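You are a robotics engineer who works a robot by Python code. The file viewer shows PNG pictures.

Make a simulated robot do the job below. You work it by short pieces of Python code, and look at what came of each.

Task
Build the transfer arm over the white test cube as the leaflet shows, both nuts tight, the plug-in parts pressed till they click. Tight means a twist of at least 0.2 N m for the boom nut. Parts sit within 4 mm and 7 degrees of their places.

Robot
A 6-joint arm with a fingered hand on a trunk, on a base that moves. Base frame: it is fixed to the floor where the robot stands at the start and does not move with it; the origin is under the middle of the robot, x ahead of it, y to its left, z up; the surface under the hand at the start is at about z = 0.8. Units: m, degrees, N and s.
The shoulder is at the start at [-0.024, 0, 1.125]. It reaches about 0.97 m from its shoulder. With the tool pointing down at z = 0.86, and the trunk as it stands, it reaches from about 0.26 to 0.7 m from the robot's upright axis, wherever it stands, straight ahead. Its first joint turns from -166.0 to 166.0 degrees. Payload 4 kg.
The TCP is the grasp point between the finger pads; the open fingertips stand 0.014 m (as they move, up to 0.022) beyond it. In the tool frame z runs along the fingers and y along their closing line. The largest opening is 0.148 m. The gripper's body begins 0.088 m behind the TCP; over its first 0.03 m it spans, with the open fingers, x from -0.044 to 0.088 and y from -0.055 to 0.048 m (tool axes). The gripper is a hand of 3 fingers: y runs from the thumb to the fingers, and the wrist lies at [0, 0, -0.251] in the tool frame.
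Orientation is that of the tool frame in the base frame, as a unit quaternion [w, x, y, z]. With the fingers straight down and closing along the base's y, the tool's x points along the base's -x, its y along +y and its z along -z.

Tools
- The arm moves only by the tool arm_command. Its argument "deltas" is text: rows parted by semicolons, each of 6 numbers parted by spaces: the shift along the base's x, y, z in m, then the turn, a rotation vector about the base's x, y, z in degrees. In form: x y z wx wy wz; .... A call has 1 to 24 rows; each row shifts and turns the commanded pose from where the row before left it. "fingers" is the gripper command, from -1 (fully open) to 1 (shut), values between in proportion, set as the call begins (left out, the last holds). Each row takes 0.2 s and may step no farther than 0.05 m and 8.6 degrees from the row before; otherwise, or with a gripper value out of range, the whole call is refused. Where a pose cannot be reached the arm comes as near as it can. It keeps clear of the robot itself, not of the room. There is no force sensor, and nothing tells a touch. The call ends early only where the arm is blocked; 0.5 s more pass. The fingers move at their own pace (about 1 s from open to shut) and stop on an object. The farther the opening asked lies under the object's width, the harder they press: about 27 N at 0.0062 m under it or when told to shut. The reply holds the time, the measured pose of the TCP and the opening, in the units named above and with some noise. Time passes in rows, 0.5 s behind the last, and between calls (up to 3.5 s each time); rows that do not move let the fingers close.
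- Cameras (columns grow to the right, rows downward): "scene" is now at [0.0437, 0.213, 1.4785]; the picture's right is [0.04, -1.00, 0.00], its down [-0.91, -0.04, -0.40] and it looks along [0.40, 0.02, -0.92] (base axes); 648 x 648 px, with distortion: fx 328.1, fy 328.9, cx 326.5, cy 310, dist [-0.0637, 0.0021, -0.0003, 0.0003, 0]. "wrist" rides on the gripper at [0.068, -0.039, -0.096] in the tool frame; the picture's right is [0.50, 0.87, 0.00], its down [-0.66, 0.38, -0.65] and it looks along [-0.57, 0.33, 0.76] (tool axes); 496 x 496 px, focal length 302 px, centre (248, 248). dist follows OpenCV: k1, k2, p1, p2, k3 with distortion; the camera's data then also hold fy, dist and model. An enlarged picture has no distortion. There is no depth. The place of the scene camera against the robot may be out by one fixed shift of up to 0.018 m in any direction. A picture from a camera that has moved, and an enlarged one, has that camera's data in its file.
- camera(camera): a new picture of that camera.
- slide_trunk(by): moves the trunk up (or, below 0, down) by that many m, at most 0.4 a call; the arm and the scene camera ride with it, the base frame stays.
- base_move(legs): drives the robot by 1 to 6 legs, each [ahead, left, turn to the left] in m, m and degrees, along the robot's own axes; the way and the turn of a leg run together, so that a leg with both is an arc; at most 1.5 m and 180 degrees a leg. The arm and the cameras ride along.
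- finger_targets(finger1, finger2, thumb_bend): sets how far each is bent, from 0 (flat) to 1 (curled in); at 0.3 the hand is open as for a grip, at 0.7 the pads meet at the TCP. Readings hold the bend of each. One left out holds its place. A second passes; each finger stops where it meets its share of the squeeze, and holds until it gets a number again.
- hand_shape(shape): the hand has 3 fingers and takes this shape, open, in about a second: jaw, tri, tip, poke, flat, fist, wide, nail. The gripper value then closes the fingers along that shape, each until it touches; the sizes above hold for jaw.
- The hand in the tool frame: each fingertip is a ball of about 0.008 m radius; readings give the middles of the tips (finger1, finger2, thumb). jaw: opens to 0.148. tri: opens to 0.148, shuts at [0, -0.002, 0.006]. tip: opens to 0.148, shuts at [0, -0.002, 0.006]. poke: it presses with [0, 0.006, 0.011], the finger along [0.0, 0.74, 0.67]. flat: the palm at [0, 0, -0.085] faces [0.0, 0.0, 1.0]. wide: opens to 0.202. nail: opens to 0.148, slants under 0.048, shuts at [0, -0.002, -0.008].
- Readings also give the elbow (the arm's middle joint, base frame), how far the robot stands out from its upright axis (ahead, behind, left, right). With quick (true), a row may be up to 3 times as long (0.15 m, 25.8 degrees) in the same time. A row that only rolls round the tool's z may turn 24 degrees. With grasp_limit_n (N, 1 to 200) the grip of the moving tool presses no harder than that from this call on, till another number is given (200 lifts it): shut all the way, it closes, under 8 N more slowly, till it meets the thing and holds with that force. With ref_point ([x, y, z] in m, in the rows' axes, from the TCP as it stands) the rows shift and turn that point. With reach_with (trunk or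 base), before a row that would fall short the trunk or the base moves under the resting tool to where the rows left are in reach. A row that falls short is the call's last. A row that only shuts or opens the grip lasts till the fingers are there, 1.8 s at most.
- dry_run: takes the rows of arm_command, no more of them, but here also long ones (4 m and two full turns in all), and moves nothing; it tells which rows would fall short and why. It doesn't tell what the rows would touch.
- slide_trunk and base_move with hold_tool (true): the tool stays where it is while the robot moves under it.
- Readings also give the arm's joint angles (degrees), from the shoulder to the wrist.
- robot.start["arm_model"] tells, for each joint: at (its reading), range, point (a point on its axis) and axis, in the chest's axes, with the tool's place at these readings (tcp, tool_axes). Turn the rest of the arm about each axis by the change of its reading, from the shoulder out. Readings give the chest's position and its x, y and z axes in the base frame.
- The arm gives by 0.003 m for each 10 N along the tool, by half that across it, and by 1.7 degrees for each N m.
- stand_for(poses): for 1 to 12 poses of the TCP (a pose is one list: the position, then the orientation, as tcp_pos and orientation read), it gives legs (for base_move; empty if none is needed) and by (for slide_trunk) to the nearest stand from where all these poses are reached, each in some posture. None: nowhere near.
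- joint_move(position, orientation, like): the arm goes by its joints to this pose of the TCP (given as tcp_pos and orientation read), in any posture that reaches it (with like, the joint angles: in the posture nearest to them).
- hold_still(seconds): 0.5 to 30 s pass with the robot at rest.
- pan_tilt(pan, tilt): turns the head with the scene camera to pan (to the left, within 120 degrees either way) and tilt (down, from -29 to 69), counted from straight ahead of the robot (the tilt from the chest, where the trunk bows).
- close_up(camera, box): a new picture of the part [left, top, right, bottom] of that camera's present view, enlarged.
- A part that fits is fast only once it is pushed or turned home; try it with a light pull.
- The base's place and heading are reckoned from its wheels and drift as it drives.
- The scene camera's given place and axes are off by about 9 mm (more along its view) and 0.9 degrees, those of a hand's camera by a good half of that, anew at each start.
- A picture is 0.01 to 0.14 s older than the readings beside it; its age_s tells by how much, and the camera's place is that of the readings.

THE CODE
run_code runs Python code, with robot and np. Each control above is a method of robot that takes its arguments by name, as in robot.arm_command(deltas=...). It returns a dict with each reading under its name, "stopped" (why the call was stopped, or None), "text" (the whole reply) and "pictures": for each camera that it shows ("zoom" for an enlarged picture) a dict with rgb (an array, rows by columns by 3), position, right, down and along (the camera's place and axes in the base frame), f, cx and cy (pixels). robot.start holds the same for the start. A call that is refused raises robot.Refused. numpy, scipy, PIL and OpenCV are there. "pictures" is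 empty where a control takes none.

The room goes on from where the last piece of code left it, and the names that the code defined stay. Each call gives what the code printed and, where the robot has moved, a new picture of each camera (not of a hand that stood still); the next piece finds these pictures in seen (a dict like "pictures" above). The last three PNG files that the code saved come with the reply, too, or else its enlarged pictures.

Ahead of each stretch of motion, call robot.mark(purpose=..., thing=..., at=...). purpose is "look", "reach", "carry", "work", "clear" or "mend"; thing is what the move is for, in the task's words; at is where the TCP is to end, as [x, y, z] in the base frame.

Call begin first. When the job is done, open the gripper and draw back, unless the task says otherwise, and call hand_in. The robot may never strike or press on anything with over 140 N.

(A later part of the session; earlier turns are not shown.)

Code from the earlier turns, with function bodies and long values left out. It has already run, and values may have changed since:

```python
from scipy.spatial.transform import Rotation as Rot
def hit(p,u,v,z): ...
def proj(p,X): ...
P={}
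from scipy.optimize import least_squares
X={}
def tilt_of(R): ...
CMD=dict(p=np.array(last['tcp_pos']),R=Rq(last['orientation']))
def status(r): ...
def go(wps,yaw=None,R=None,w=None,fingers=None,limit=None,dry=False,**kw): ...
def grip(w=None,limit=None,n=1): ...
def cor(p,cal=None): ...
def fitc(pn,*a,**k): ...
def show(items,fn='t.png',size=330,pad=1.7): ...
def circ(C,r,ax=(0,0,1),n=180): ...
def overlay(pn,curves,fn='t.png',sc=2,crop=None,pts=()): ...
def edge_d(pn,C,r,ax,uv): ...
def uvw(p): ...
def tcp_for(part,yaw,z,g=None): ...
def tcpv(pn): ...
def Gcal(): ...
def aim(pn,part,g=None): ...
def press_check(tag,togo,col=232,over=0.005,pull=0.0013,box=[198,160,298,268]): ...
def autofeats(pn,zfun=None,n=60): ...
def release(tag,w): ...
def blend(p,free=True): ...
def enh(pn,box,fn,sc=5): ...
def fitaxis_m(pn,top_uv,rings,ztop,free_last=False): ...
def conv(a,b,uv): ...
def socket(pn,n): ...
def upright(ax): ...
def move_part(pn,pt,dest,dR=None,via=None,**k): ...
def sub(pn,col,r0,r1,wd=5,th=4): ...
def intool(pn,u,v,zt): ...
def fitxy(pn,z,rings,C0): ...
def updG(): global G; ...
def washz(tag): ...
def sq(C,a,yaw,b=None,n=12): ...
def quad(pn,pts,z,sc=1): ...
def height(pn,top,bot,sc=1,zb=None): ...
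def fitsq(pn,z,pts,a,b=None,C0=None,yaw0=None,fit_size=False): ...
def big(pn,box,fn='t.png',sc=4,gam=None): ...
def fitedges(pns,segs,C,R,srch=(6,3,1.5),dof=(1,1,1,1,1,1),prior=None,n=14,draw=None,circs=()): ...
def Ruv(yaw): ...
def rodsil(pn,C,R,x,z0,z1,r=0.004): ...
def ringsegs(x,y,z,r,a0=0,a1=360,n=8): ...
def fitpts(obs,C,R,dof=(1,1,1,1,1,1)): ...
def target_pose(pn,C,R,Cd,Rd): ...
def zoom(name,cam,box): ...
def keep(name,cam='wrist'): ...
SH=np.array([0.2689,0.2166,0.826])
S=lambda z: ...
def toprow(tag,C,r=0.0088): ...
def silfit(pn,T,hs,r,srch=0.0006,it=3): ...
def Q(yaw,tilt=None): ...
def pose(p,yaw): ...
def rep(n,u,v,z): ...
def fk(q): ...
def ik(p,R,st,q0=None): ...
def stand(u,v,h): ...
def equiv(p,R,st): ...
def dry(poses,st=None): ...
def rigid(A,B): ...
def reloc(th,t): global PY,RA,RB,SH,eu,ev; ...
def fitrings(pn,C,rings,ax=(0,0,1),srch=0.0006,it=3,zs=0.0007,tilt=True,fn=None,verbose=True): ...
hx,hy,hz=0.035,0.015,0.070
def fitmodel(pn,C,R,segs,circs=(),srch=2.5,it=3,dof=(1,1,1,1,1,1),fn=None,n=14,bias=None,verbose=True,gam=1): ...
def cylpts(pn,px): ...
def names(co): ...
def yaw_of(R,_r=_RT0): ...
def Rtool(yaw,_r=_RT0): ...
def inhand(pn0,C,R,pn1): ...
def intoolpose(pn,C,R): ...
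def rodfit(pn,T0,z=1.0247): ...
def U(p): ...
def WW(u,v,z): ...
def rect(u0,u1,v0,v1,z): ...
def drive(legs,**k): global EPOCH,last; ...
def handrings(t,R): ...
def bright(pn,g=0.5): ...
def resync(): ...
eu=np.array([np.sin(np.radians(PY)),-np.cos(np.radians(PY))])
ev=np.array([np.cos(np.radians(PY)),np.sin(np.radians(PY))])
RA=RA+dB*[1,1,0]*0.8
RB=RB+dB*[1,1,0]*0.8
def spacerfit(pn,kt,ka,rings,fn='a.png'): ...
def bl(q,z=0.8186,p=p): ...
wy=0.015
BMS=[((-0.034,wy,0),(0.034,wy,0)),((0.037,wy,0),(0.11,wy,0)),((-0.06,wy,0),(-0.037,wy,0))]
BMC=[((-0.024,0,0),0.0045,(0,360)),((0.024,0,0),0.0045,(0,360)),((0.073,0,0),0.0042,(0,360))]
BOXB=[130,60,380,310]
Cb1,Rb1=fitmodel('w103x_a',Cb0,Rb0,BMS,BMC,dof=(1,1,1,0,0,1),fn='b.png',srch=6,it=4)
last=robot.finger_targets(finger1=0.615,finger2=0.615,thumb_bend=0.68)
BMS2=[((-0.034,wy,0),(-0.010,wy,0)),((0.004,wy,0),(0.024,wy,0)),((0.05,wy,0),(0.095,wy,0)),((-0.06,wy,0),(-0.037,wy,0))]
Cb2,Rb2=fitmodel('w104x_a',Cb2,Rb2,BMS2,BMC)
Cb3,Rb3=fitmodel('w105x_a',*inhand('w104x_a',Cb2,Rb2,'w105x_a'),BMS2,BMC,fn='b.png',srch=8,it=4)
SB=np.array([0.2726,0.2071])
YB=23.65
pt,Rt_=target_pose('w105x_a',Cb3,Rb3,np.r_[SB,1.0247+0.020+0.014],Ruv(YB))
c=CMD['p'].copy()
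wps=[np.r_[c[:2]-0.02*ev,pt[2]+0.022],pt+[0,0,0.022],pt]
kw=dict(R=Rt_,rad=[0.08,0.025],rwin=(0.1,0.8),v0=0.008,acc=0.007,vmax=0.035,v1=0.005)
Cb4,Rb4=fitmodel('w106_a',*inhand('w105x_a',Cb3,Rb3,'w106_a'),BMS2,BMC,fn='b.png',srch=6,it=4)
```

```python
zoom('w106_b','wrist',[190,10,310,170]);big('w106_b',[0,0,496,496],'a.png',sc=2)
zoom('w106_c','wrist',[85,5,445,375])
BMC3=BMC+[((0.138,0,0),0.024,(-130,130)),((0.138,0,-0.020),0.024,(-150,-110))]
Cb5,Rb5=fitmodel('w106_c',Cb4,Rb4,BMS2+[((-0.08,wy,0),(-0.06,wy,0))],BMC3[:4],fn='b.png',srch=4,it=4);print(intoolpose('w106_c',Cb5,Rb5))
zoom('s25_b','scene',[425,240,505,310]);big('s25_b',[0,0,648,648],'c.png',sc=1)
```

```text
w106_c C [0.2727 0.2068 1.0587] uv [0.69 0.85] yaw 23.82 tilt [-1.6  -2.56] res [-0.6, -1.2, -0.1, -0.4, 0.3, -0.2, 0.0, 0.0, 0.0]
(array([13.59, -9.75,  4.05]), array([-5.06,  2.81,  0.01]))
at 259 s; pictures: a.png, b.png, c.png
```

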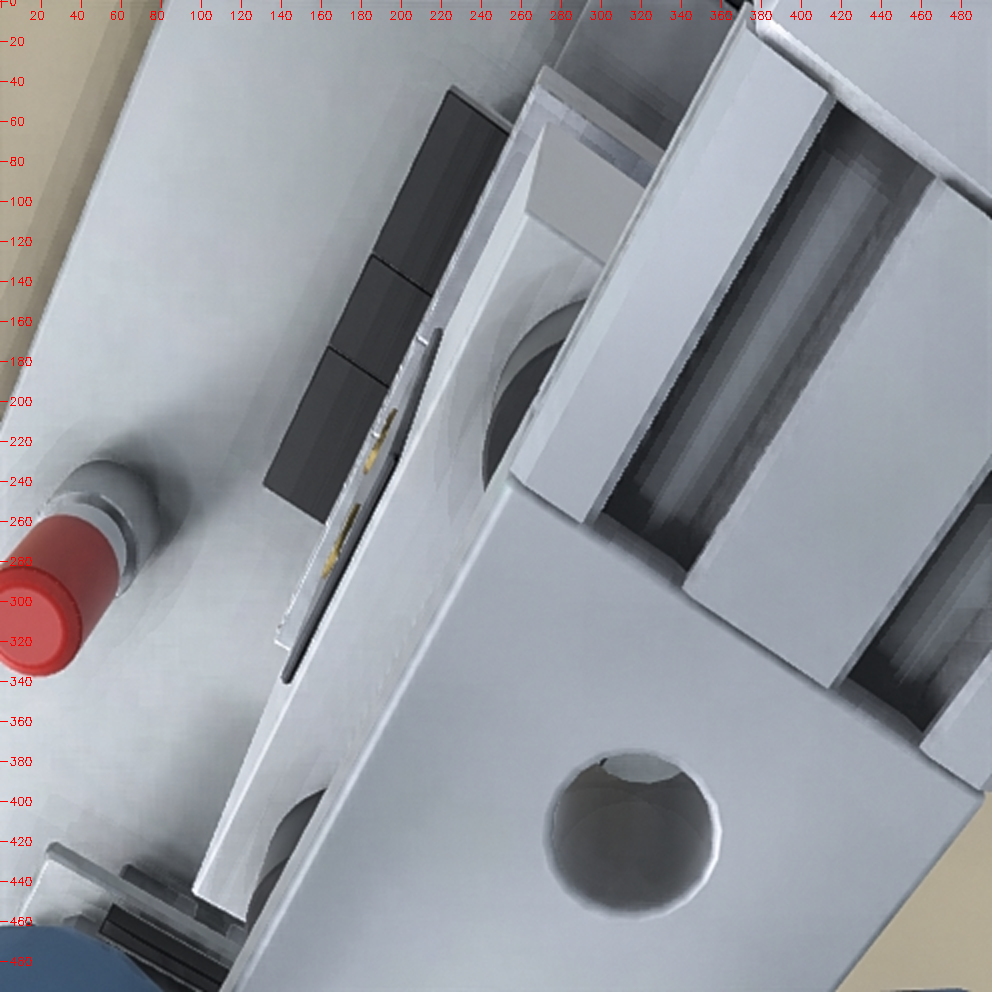

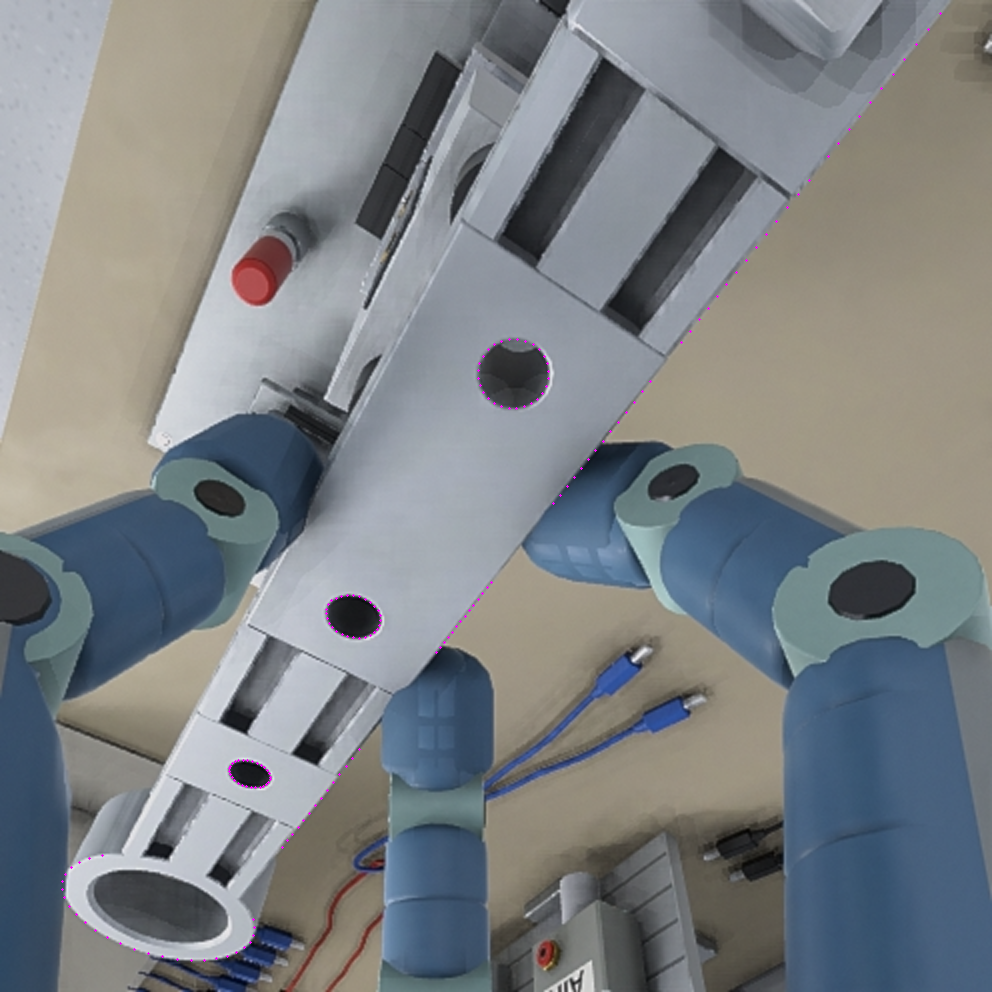

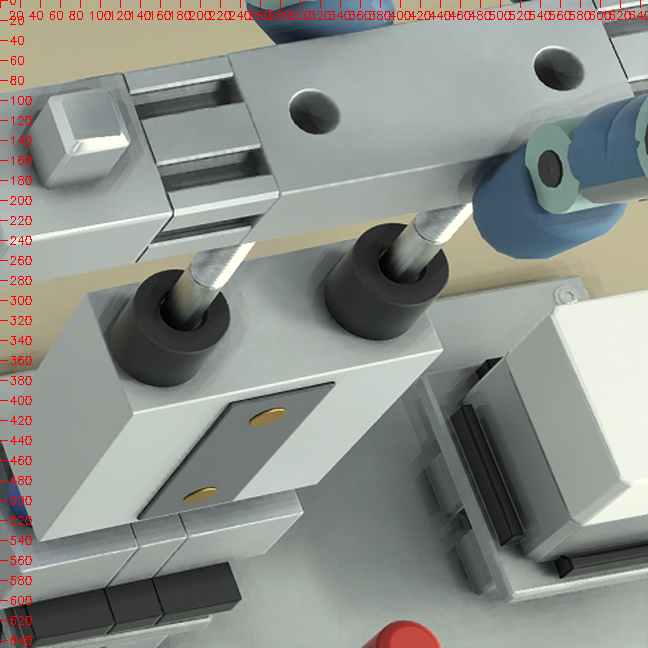

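```python
zoom('w106_d','wrist',[232,103,314,185])
pn='w106_d';p=cor(P[pn])
big(pn,[150,150,350,350],'a.png',sc=5,gam=0.7)
obs=[('w106_b',(hx,-hy,0),(96,444.5)),('w106_b',(-hx,-hy,0),(262.5,105)),('w106_b',(-hx,-hy,-hz),(273,61))]
for z in(0.972,0.973):
    c_,r_=fitpts(obs,np.r_[SB,z],Ruv(YB),(1,1,0,0,0,1))
c_,r_=fitpts(obs,np.r_[SB,z],Ruv(YB),(1,1,1,0,0,1))
for s_ in(-1,1):
    T0=np.r_[SB+s_*0.024*eu,0.9885]
    cur=proj(cor(P['w106_b']),circ(T0,0.01));print(cur[cur[:,0].argmin()])
overlay('w106_b',[circ(np.r_[SB-0.024*eu,0.9885],0.01),circ(np.r_[SB+0.024*eu,0.9885],0.01),circ(np.r_[SB-0.024*eu,0.9725],0.01),circ(np.r_[SB+0.024*eu,0.9725],0.01),circ(np.r_[SB-0.024*eu,1.0242],0.0031),circ(Cb4+Rb4.apply([-0.024,0,-0.02]),0.0045,Rb4.apply([0,0,1]))],'b.png')
```

```text
C [0.2713 0.2065 0.972 ] uv [ 0.4398 -0.5806] yaw 24.13 tilt [0. 0.] res px [-1.   1.9  0.5 -0.   0.3 -1.4]
C [0.2712 0.2066 0.973 ] uv [ 0.2596 -0.613 ] yaw 24.11 tilt [0. 0.] res px [-1.7  3.1  0.8 -0.4  0.6 -1.9]
C [0.2715 0.2062 0.9703] uv [ 0.7486 -0.525 ] yaw 24.17 tilt [0. 0.] res px [ 0.  -0.1  0.   0.5 -0.1 -0.7]
[252.6077 246.5838]
[127.4938 471.5201]
at 259 s; pictures: a.png, b.png
```

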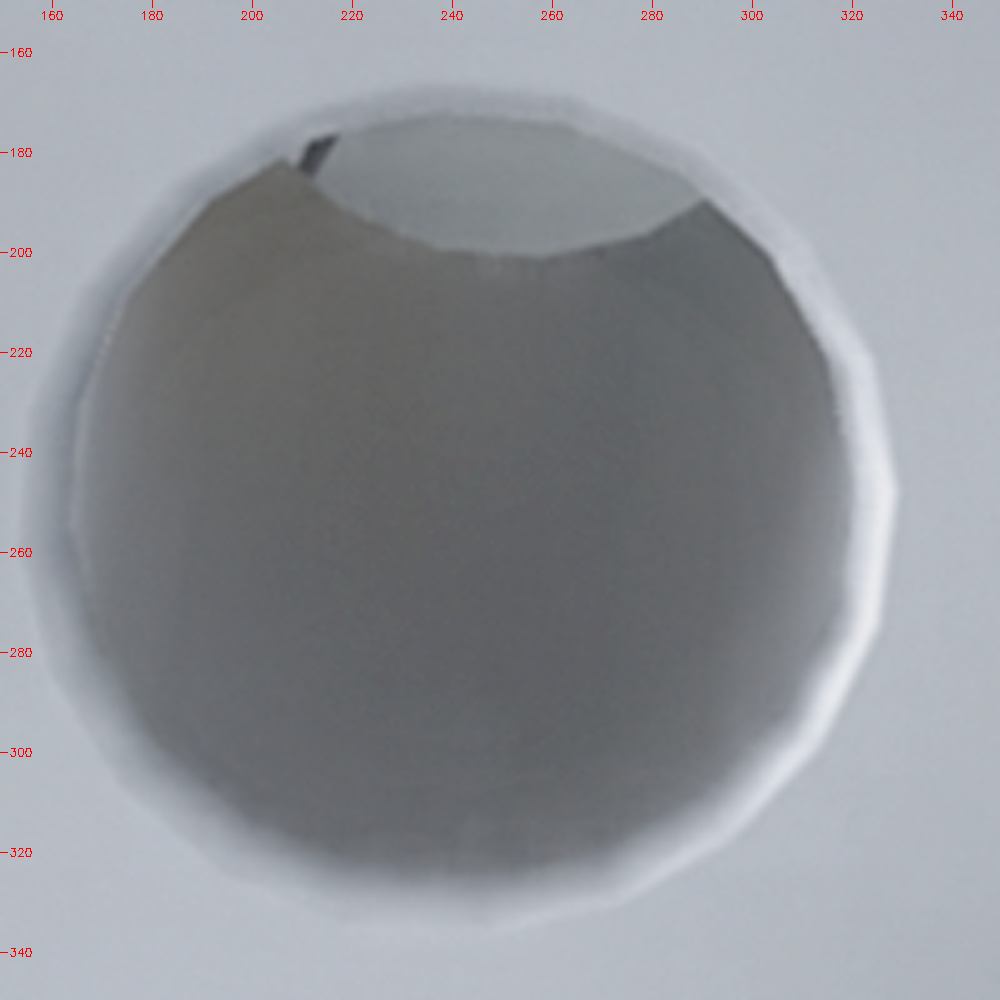

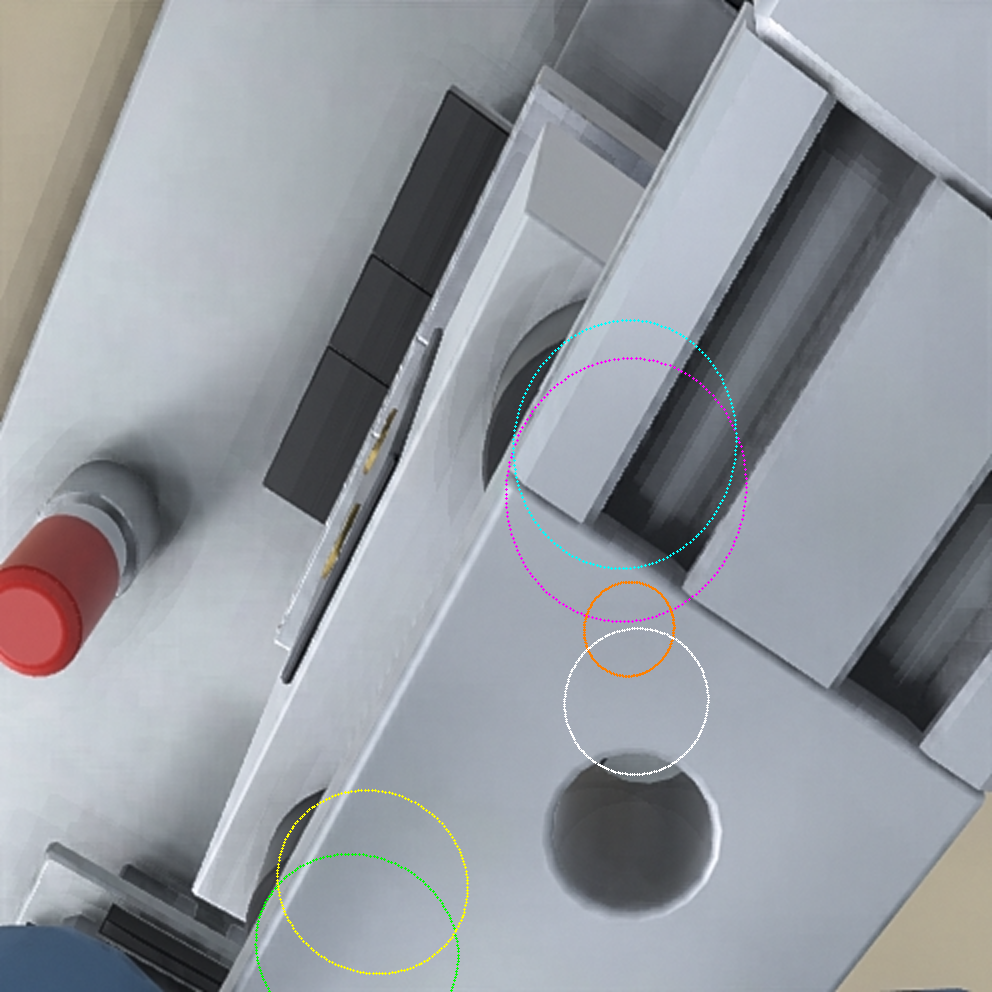

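```python
def boomfit(tag,C,R,rim):
    C,R=fitmodel(tag+'_a',C,R,BMS2,BMC,srch=4,it=3,verbose=False)
    top=fitc(tag+'_d',C+R.apply([-0.024,0,-0.0003]),0.0045,srch=0.0003,ax=R.apply([0,0,1]),arc=(0,360))
    def f_(x):
        Rn=Rot.from_rotvec(R.apply([x[0],0,0]))*R
        return edge_d(tag+'_d',top['C']+Rn.apply([0,0,-x[1]]),0.0045,Rn.apply([0,0,1]),np.array(rim,float))
    s=least_squares(f_,[0,0.0195],x_scale=[1e-2,1e-3]);print('roll fix',np.degrees(s.x[0]),'depth',s.x[1],'res',np.round(s.fun,1),'top r',top['r'])
    R=Rot.from_rotvec(R.apply([s.x[0],0,0]))*R
    print('tilt',np.degrees(R.apply([0,0,1])[:2]),'bottom holes',[np.round(C+R.apply([s_*0.024,0,-0.02]),5) for s_ in(1,-1)]);return C,R
Cb6,Rb6=boomfit('w106',Cb4,Rb4,[(211,185.5),(218,192),(237,199),(258,201),(279,197),(290,190.5)])
pn='w106_b'
for nm,s_,et,eb in[('B',-1,[(242,240),(242,225),(246,207),(254,190),(266,177)],[(247,197),(254,178),(268,161),(285,151)]),('A',1,[(123,455),(126,443),(133,432)],[(134,420),(143,405),(155,397)])]:
    for z in(0.9705,0.972):
        T_=fitxy(pn,z+0.016,[(0.0005,0.010,et),(0.016,0.010,eb)],SB+s_*0.024*eu);print(nm,T_,U(T_)*1e3)
```

```text
roll fix 1.7321690780028287 depth 0.019537493293847703 res [-0.6  0.7 -0.2 -0.1  0.5 -0.4] top r 0.004498563022409504
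tilt [-1.7152 -2.6264] bottom holes [array([0.2831, 0.1859, 1.0382]), array([0.2636, 0.2298, 1.0397])]
res [-0.2 -0.3 -0.2  0.7  0.7  0.1  0.  -0.4 -0.7]
B [0.2606 0.2284 0.9865] [-24.  -2. 986.]
res [-0.3 -0.3 -0.1  0.7  0.8  0.1  0.1 -0.4 -0.9]
B [0.2604 0.2286 0.988 ] [-24.  -2. 988.]
res [-0.9  0.7  2.  -0.2 -0.4 -1.5]
A [0.2811 0.1838 0.9865] [ 25.  -1. 986.]
res [-0.9  0.7  2.1 -0.2 -0.5 -1.6]
A [0.2807 0.1844 0.988 ] [ 24.  -1. 988.]
at 259 s; pictures: none, as the robot has not moved
```

```python
SB=np.array([0.2709,0.2064]);YB=24.1
Rd=Ruv(YB)*Rot.from_euler('y',-0.4,degrees=True)
pt,Rt_=target_pose('w106_a',Cb6,Rb6,np.r_[SB,1.0235+0.020+0.005],Rd);print((pt-CMD['p'])*1e3,tilt_of(Rt_))
go([pt],R=Rt_,vmax=0.004,wmax=1.5)
zoom('w107_a','wrist',BOXB);zoom('w107_b','wrist',[190,10,310,170]);zoom('w107_d','wrist',[232,103,314,185]);zoom('w107_c','wrist',[85,5,445,375])
Cb7,Rb7=fitmodel('w107_c',*inhand('w106_a',Cb6,Rb6,'w107_c'),BMS2+[((-0.08,wy,0),(-0.06,wy,0))],BMC3[:4],srch=3,it=4);print(intoolpose('w107_c',Cb7,Rb7))
big('w107_b',[0,0,496,496],'a.png',sc=2);big('w107_d',[150,150,350,350],'b.png',sc=4,gam=0.7)
zoom('s26_b','scene',[425,240,505,310]);big('s26_b',[0,0,648,648],'c.png',sc=1)
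```

```text
[ -1.7372  -0.266  -10.3784] [-3.3809 -5.24  ]
tcp [0.2866 0.1975 1.0511] err mm [ 1.1 -0.5 -2. ] yaw -66.14 tilt [-3.79 -5.18] roterr [ 0.04  0.38 -0.39] w 0.0306 stopped None
w107_c C [0.2711 0.2061 1.0487] uv [ 0.68 -0.91] yaw 23.71 tilt [0.17 0.37] res [-0.5, -1.2, -0.1, -0.4, 0.2, -0.1, 0.0, 0.0, -0.1]
(array([13.55, -9.73,  4.11]), array([-5.04,  2.83,  0.  ]))
at 260 s; pictures: scene, wrist, a.png, b.png, c.png
```

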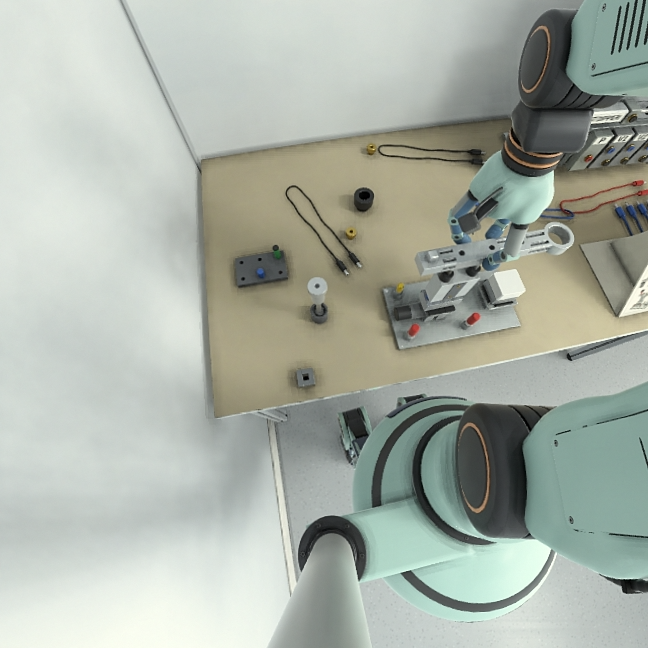

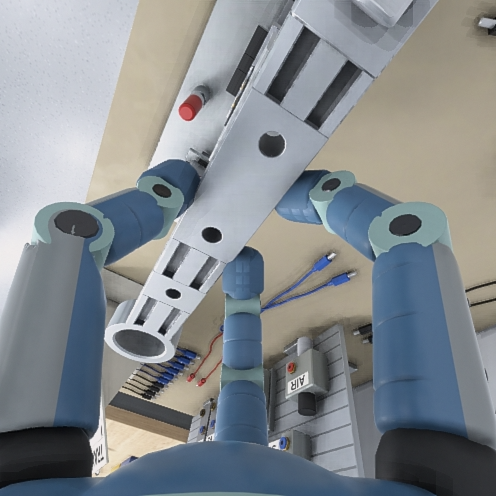

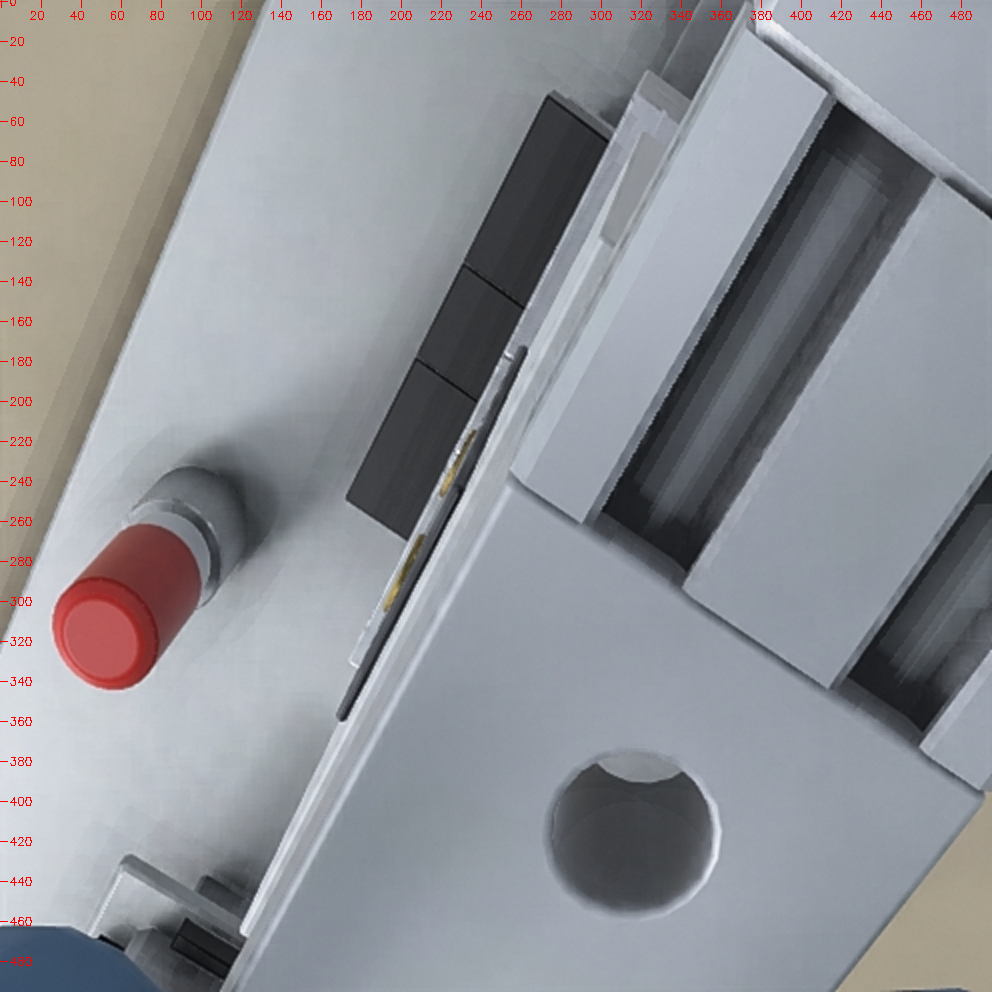

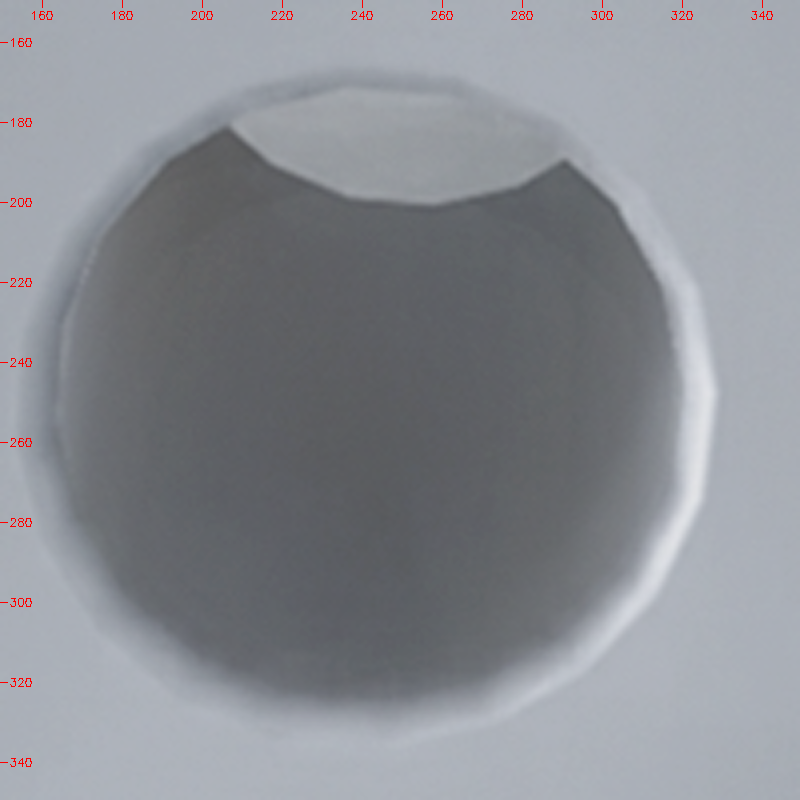

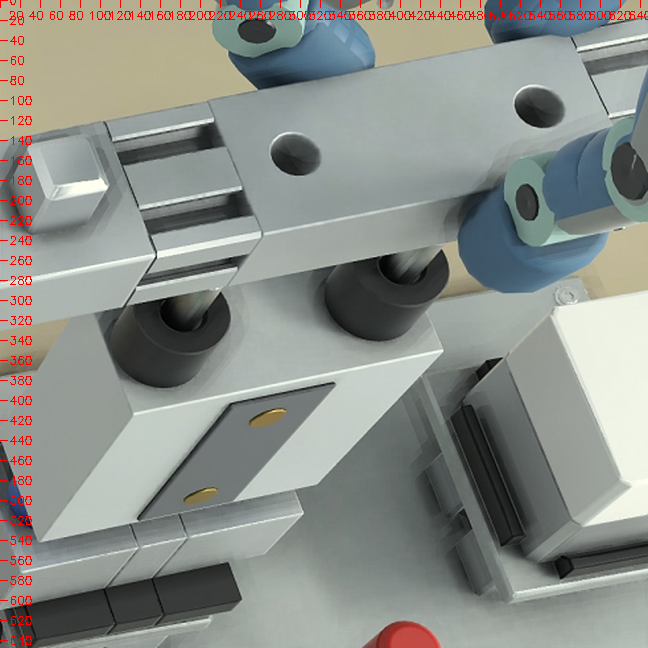

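```python
obs=[('w107_b',(hx,-hy,0),(120,466.5)),('w107_b',(-hx,-hy,0),(299.5,119)),('w107_b',(-hx,-hy,-hz),(321,66))]
c7,r7=fitpts(obs,np.r_[SB,0.971],Ruv(YB),(1,1,0,0,0,1))
obs6=[('w106_b',(hx,-hy,0),(96,444.5)),('w106_b',(-hx,-hy,0),(262.5,105)),('w106_b',(-hx,-hy,-hz),(273,61))]
c6,r6=fitpts(obs6,np.r_[SB,0.971],Ruv(YB),(1,1,0,0,0,1))
print('boom bottom centre',Cb7+Rb7.apply([0,0,-0.02]),'rods',SB+(c7-c6)[:2])
# head camera: pose of the body from its corners, then where the holes' tops should appear
obs=[('s26_b',(-hx,-hy,0),(134,414)),('s26_b',(hx,-hy,0),(442,351)),('s26_b',(-hx,-hy,-hz),(40,541)),('s26_b',(hx,-hy,-hz),(316,485)),('s25_b',(-hx,hy,0),(88,294))]
cs,rs=fitpts(obs,np.r_[SB,0.972],Ruv(YB),(1,1,1,0,0,1))
for q,s_ in(((295.5,153),-1),((539,106),1)):
    for dz in(0.0767,0.0777):
        h_=hit(cor(P['s26_b']),*q,cs[2]+dz);print(dz,np.round(rs.inv().apply(h_-cs)[:2]*1e3-[24*s_,0],2))
print(Cb7[2]-0.971)
```

```text
C [0.2717 0.2065 0.971 ] uv [ 0.5167 -0.2562] yaw 24.15 tilt [0. 0.] res px [ 0.6 -1.1  0.2  0.2 -0.9  0.5]
C [0.2714 0.2063 0.971 ] uv [ 0.6202 -0.5481] yaw 24.15 tilt [0. 0.] res px [-0.4  0.7  0.2  0.3  0.1 -1. ]
boom bottom centre [0.2711 0.206  1.0287] rods [0.2711 0.2066]
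C [0.2761 0.2043 0.9652] uv [4.3158 2.9157] yaw 24.04 tilt [0. 0.] res px [ 0.   0.8 -0.1  1.1  0.4 -0.1  0.4 -1.1 -0.6 -0.9]
0.0767 [0.83 0.92]
0.0777 [0.24 0.43]
0.0767 [1.69 0.72]
0.0777 [0.98 0.22]
0.07770607789159112
at 260 s; pictures: none, as the robot has not moved
```

```python
Cd=Cb7+[-0.0003,0.0006,-0.003]
pt,Rt_=target_pose('w107_c',Cb7,Rb7,Cd,Ruv(YB));print((pt-CMD['p'])*1e3)
go([pt,pt-[0,0,0.010]],R=Rt_,rwin=(0,0.2),vmax=0.0025,v0=0.002,v1=0.002,rad=0.001)
zoom('w108_c','wrist',[85,5,445,375]);zoom('w108_d','wrist',[232,103,314,185])
Cb8,Rb8=fitmodel('w108_c',*inhand('w107_c',Cb7,Rb7,'w108_c'),BMS2+[((-0.08,wy,0),(-0.06,wy,0))],BMC3[:4],srch=4,it=4,fn='a.png');print(intoolpose('w108_c',Cb8,Rb8),last['fingertips'])
big('w108_d',[150,150,350,350],'b.png',sc=3,gam=0.7)
```

```text
[-0.2564  0.6745 -3.009 ]
tcp [0.2854 0.1989 1.0374] err mm [ 0.1  0.3 -2.7] yaw -65.59 tilt [-3.17 -4.9 ] roterr [-0.02 -0.03 -0.19] w 0.0306 stopped None
w108_c C [0.2707 0.2067 1.0353] uv [-0.03 -1.1 ] yaw 24.24 tilt [-0.5   0.16] res [-0.5, -1.2, -0.1, -0.4, 0.1, 0.0, 0.0, 0.0, 0.0]
(array([13.51, -9.73,  4.15]), array([-5.31,  2.89,  0.02])) [[0.0206, 0.0119, 0.0058], [-0.0209, 0.0121, 0.0063], [-0.0003, -0.0295, 0.0111]]
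at 262 s; pictures: scene, wrist, a.png, b.png
```

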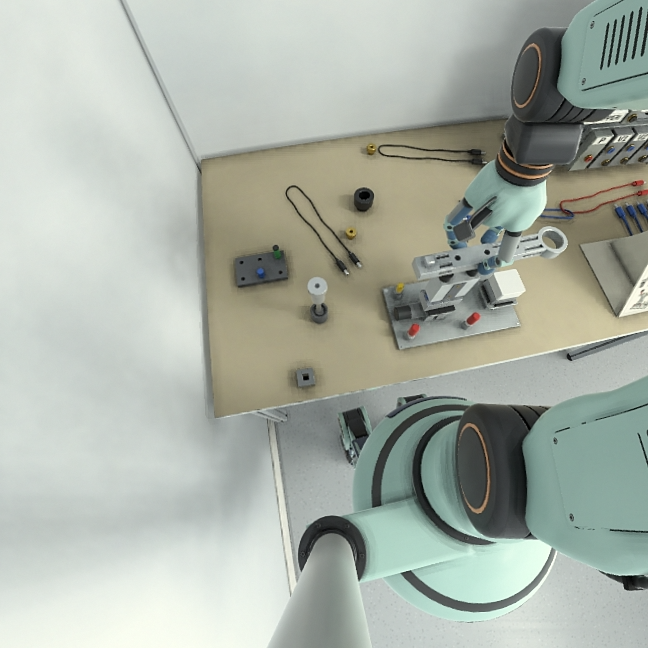

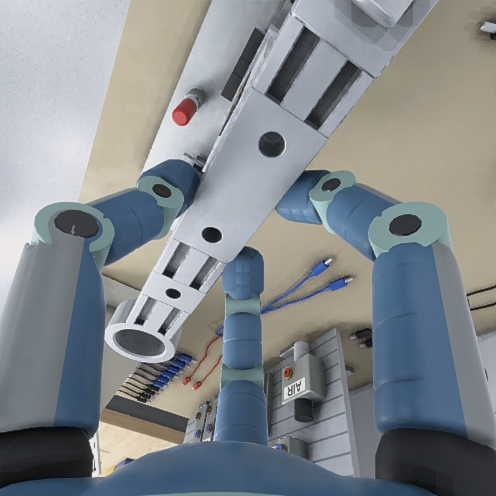

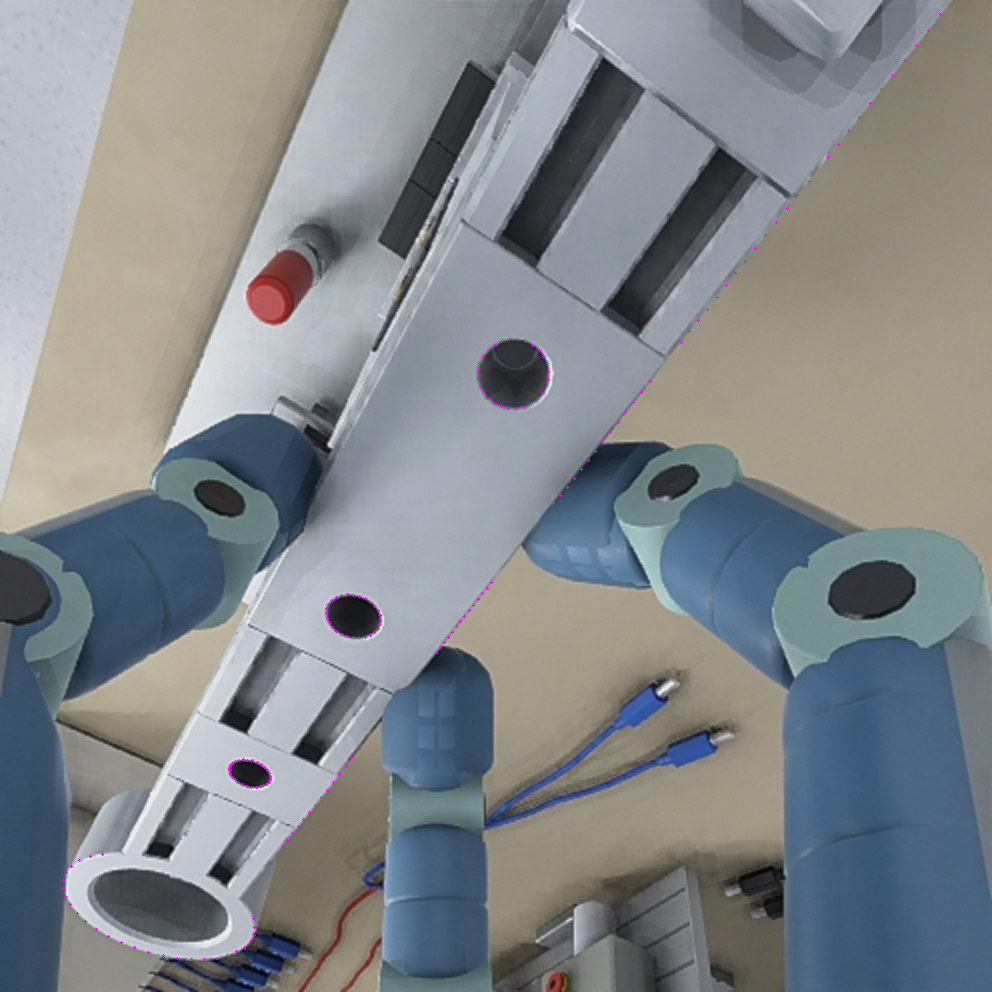

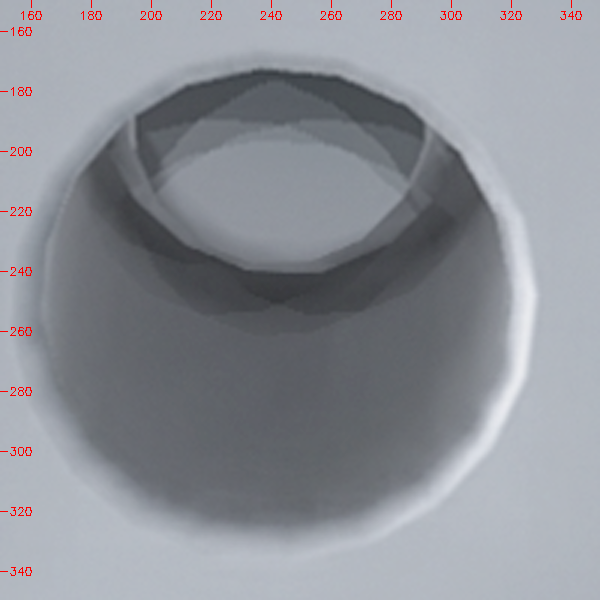

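```python
go([CMD['p']-[0,0,0.0278]],v0=0.004,acc=0.003,vmax=0.008,v1=0.003)
zoom('w109_c','wrist',[85,5,445,375])
Cb9,Rb9=fitmodel('w109_c',*inhand('w108_c',Cb8,Rb8,'w109_c'),BMS2+[((-0.08,wy,0),(-0.06,wy,0))],BMC3[2:4],srch=4,it=4);print(intoolpose('w109_c',Cb9,Rb9))
robot.mark(purpose='clear',thing='boom',at=[CMD['p'][0],CMD['p'][1],1.07])
grip(0.07)
zoom('w110_c','wrist',[85,5,445,375])
Cb10,Rb10=fitmodel('w110_c',Cb9,Rb9,BMS2+[((-0.08,wy,0),(-0.06,wy,0))],BMC3[2:4],srch=5,it=4,fn='a.png')
zoom('s27_b','scene',[395,225,555,355]);big('s27_b',[0,0,648,648],'c.png',sc=1)
```

```text
tcp [0.285  0.1991 1.0112] err mm [-0.3  0.5 -1.1] yaw -65.59 tilt [-3.32 -4.94] roterr [-0.05  0.13 -0.2 ] w 0.0305 stopped None
w109_c C [0.2716 0.2053 1.0063] uv [ 1.63 -0.82] yaw 24.09 tilt [-0.58  0.09] res [-0.5, -0.9, -0.0, -0.3, 0.2, -0.0, -0.0]
(array([11.69, -9.12,  5.58]), array([-5.4 ,  2.85,  0.17]))
tcp [0.2864 0.1992 1.0105] err mm [ 1.1  0.6 -1.8] yaw -65.59 tilt [-3.32 -4.94] roterr [-0.05  0.13 -0.2 ] w 0.0701 stopped None
tips [[0.0377, 0.022, 0.0065], [-0.0376, 0.022, 0.0068], [0.0006, -0.043, 0.0066]] bend [0.51, 0.51, 0.51]
w110_c C [0.2718 0.2048 1.0075] uv [ 2.14 -0.79] yaw 24.28 tilt [-0.42 -0.03] res [0.2, -0.3, 0.1, -1.0, 0.3, -0.1, -0.1]
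at 265 s; pictures: scene, wrist, a.png, c.png
```

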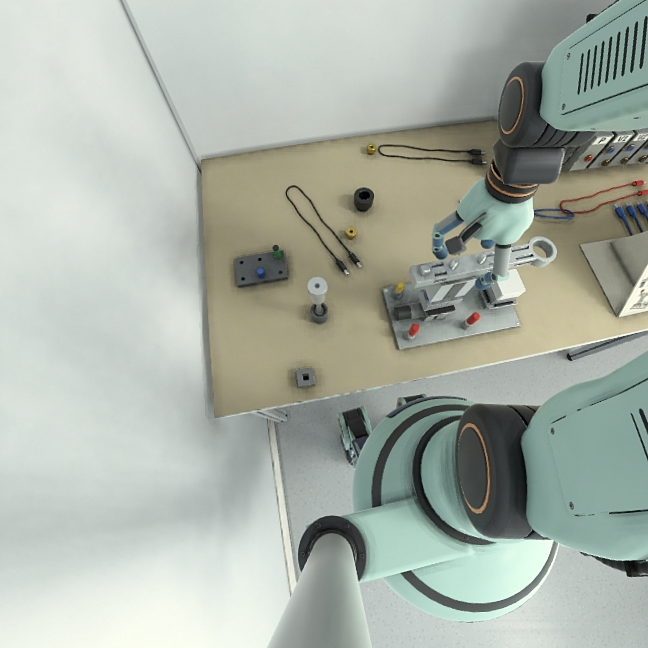

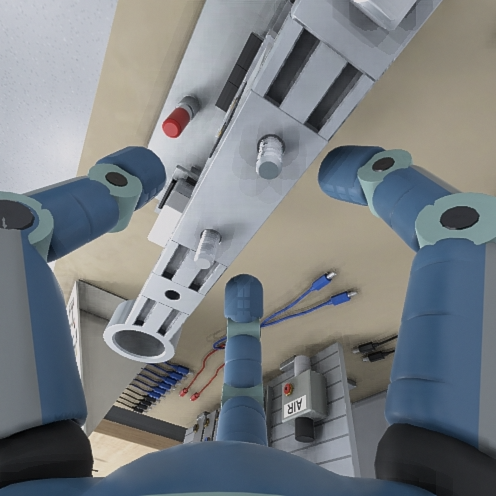

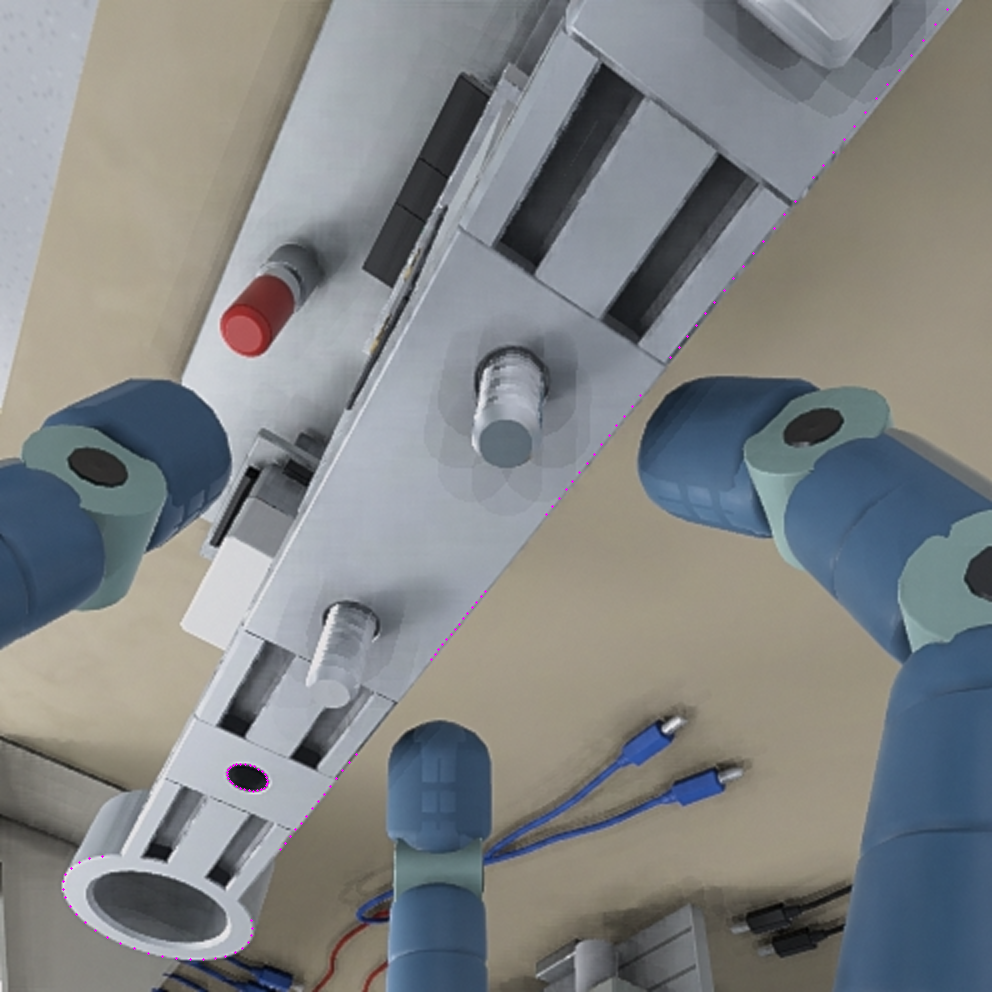

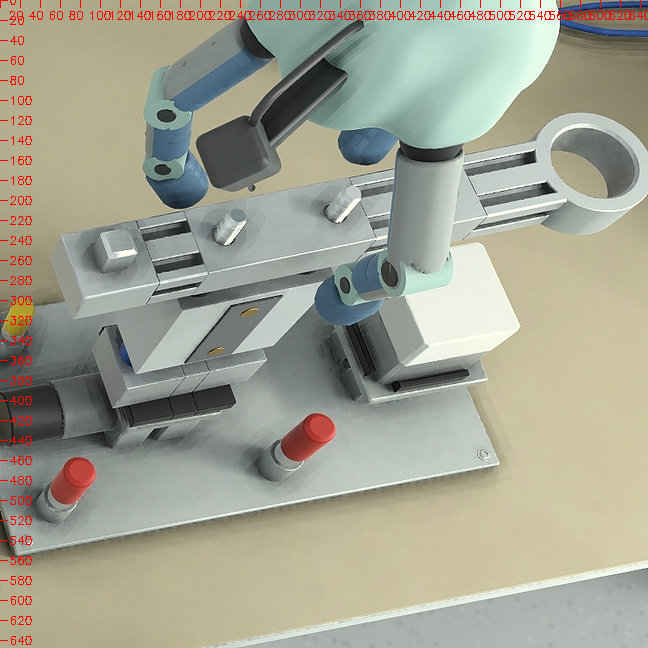

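```python
zoom('w110_d','wrist',[175,120,305,280]);pn='w110_d';big(pn,[0,0,496,496],'a.png',sc=2)
p=cor(P['w98_e']);print('nut1',U(X['nut1']))
for q in[(377,150),(355,230),(335,290),(328,325)]:
    d=(uvw(hit(p,*q,0.8005))-uvw(X['nut1']))[:2];print('cable r %.0f ang %.0f'%(np.hypot(*d)*1e3,np.degrees(np.arctan2(d[1],d[0]))%360))
pn='w79_b';p=cor(P[pn]);Cn=fitc(pn,X['nutFar'],0.012,srch=0.002)['C']
overlay(pn,[circ(Cn,0.0115),circ(Cn-[0,0,0.013],0.012),circ(Cn-[0,0,0.022],0.008),circ(Cn,0.0045),circ(Cn-[0,0,0.0008],0.0037)],'b.png',sc=3,crop=[120,130,380,390])
```

```text
nut1 [-0.124  0.221  0.821]
cable r 40 ang 240
cable r 31 ang 201
cable r 36 ang 166
cable r 44 ang 153
at 265 s; pictures: a.png, b.png
```

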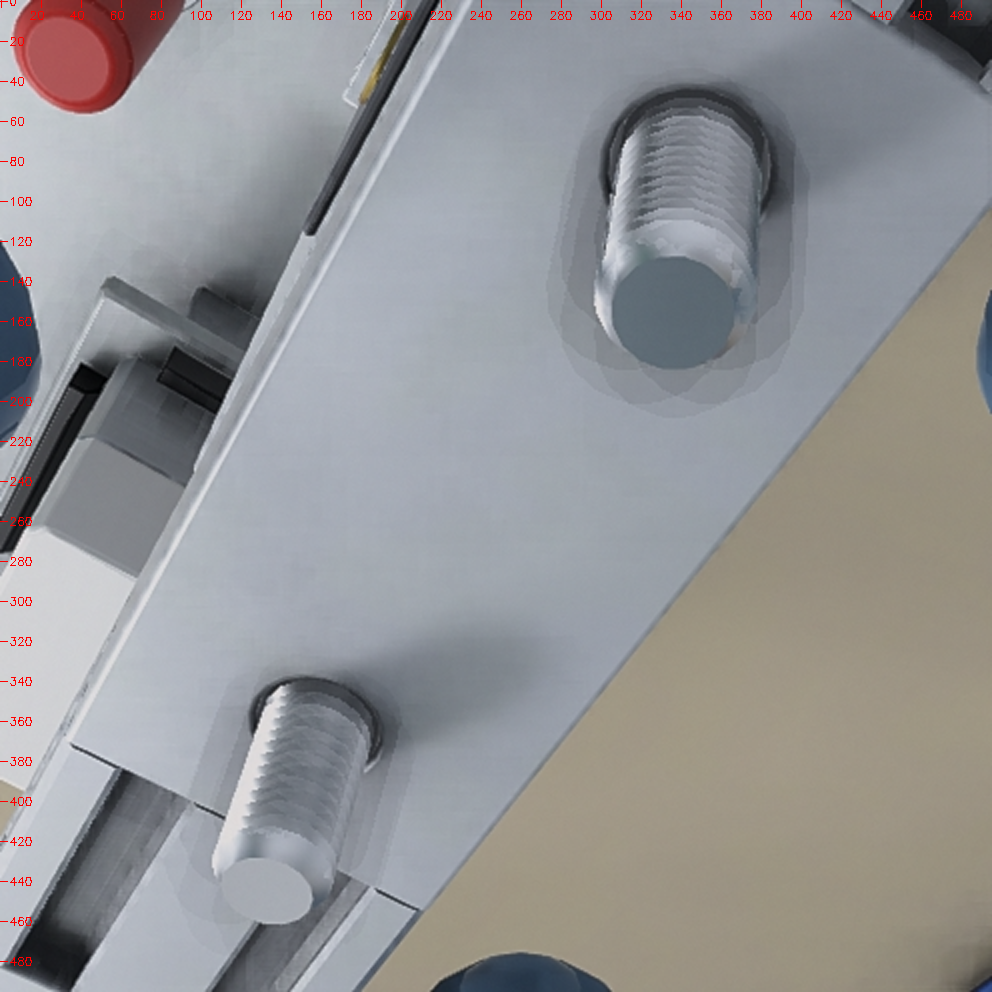

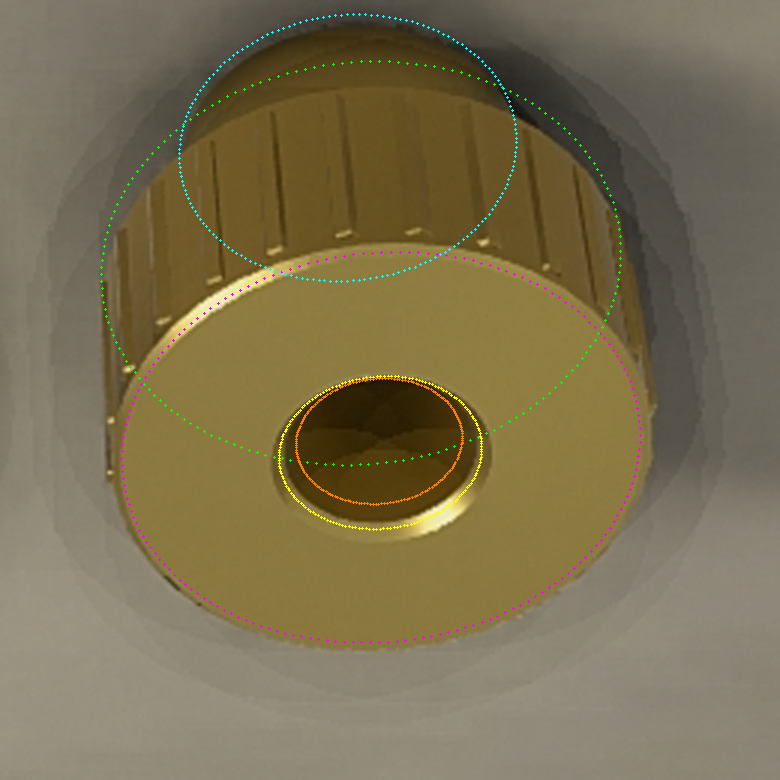

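```python
TB=hit(cor(P['w110_d']),336.5,156,1.0237);TA=hit(cor(P['w110_d']),133,445,1.0237);print(TA,TB,np.linalg.norm(TA-TB))
RA[:2]=TA[:2];RB[:2]=TB[:2]
n1=X['nut1'];e=tcp_for(n1,72,0.858);c=CMD['p'].copy()
robot.mark(purpose='reach',thing='brass nut',at=[n1[0],n1[1],0.823])
wps=[[c[0],c[1],1.085],np.r_[c[:2]*0.35+e[:2]*0.65,1.05],e+[0,0,0.05],e]
kw=dict(yaw=72,rwin=(0.1,0.9),rad=[0.025,0.08,0.05])
go(wps,dry=True,**kw);go(wps,w=0.062,**kw)
pn='w111_a';zoom(pn,'wrist',[190,120,300,240])
NUT=[(0.0,0.0113,True,90),(0.0,0.0113,False,70),(0.0006,0.0042,True,80)]
f=fitc(pn,n1,0.012,srch=0.004,it=4);print(f['C'],f['r'],aim(pn,f['C'])*1e3);big(pn,[0,0,496,496],'a.png',sc=2);show([f],'b.png')
```

```text
[0.2822 0.183  1.0237] [0.262  0.2278 1.0237] 0.04912094308227424
28 every row is in reach
tcp [0.4263 0.4091 0.855 ] err mm [ 1.2  0.9 -3. ] yaw 71.61 tilt [-0.19 -0.13] roterr [-0.13  0.19 -0.39] w 0.0626 stopped None
[0.4247 0.4069 0.8207] 0.012044448394310776 [ -0.4367  -2.018  -36.2819]
at 271 s; pictures: scene, wrist, a.png, b.png
```

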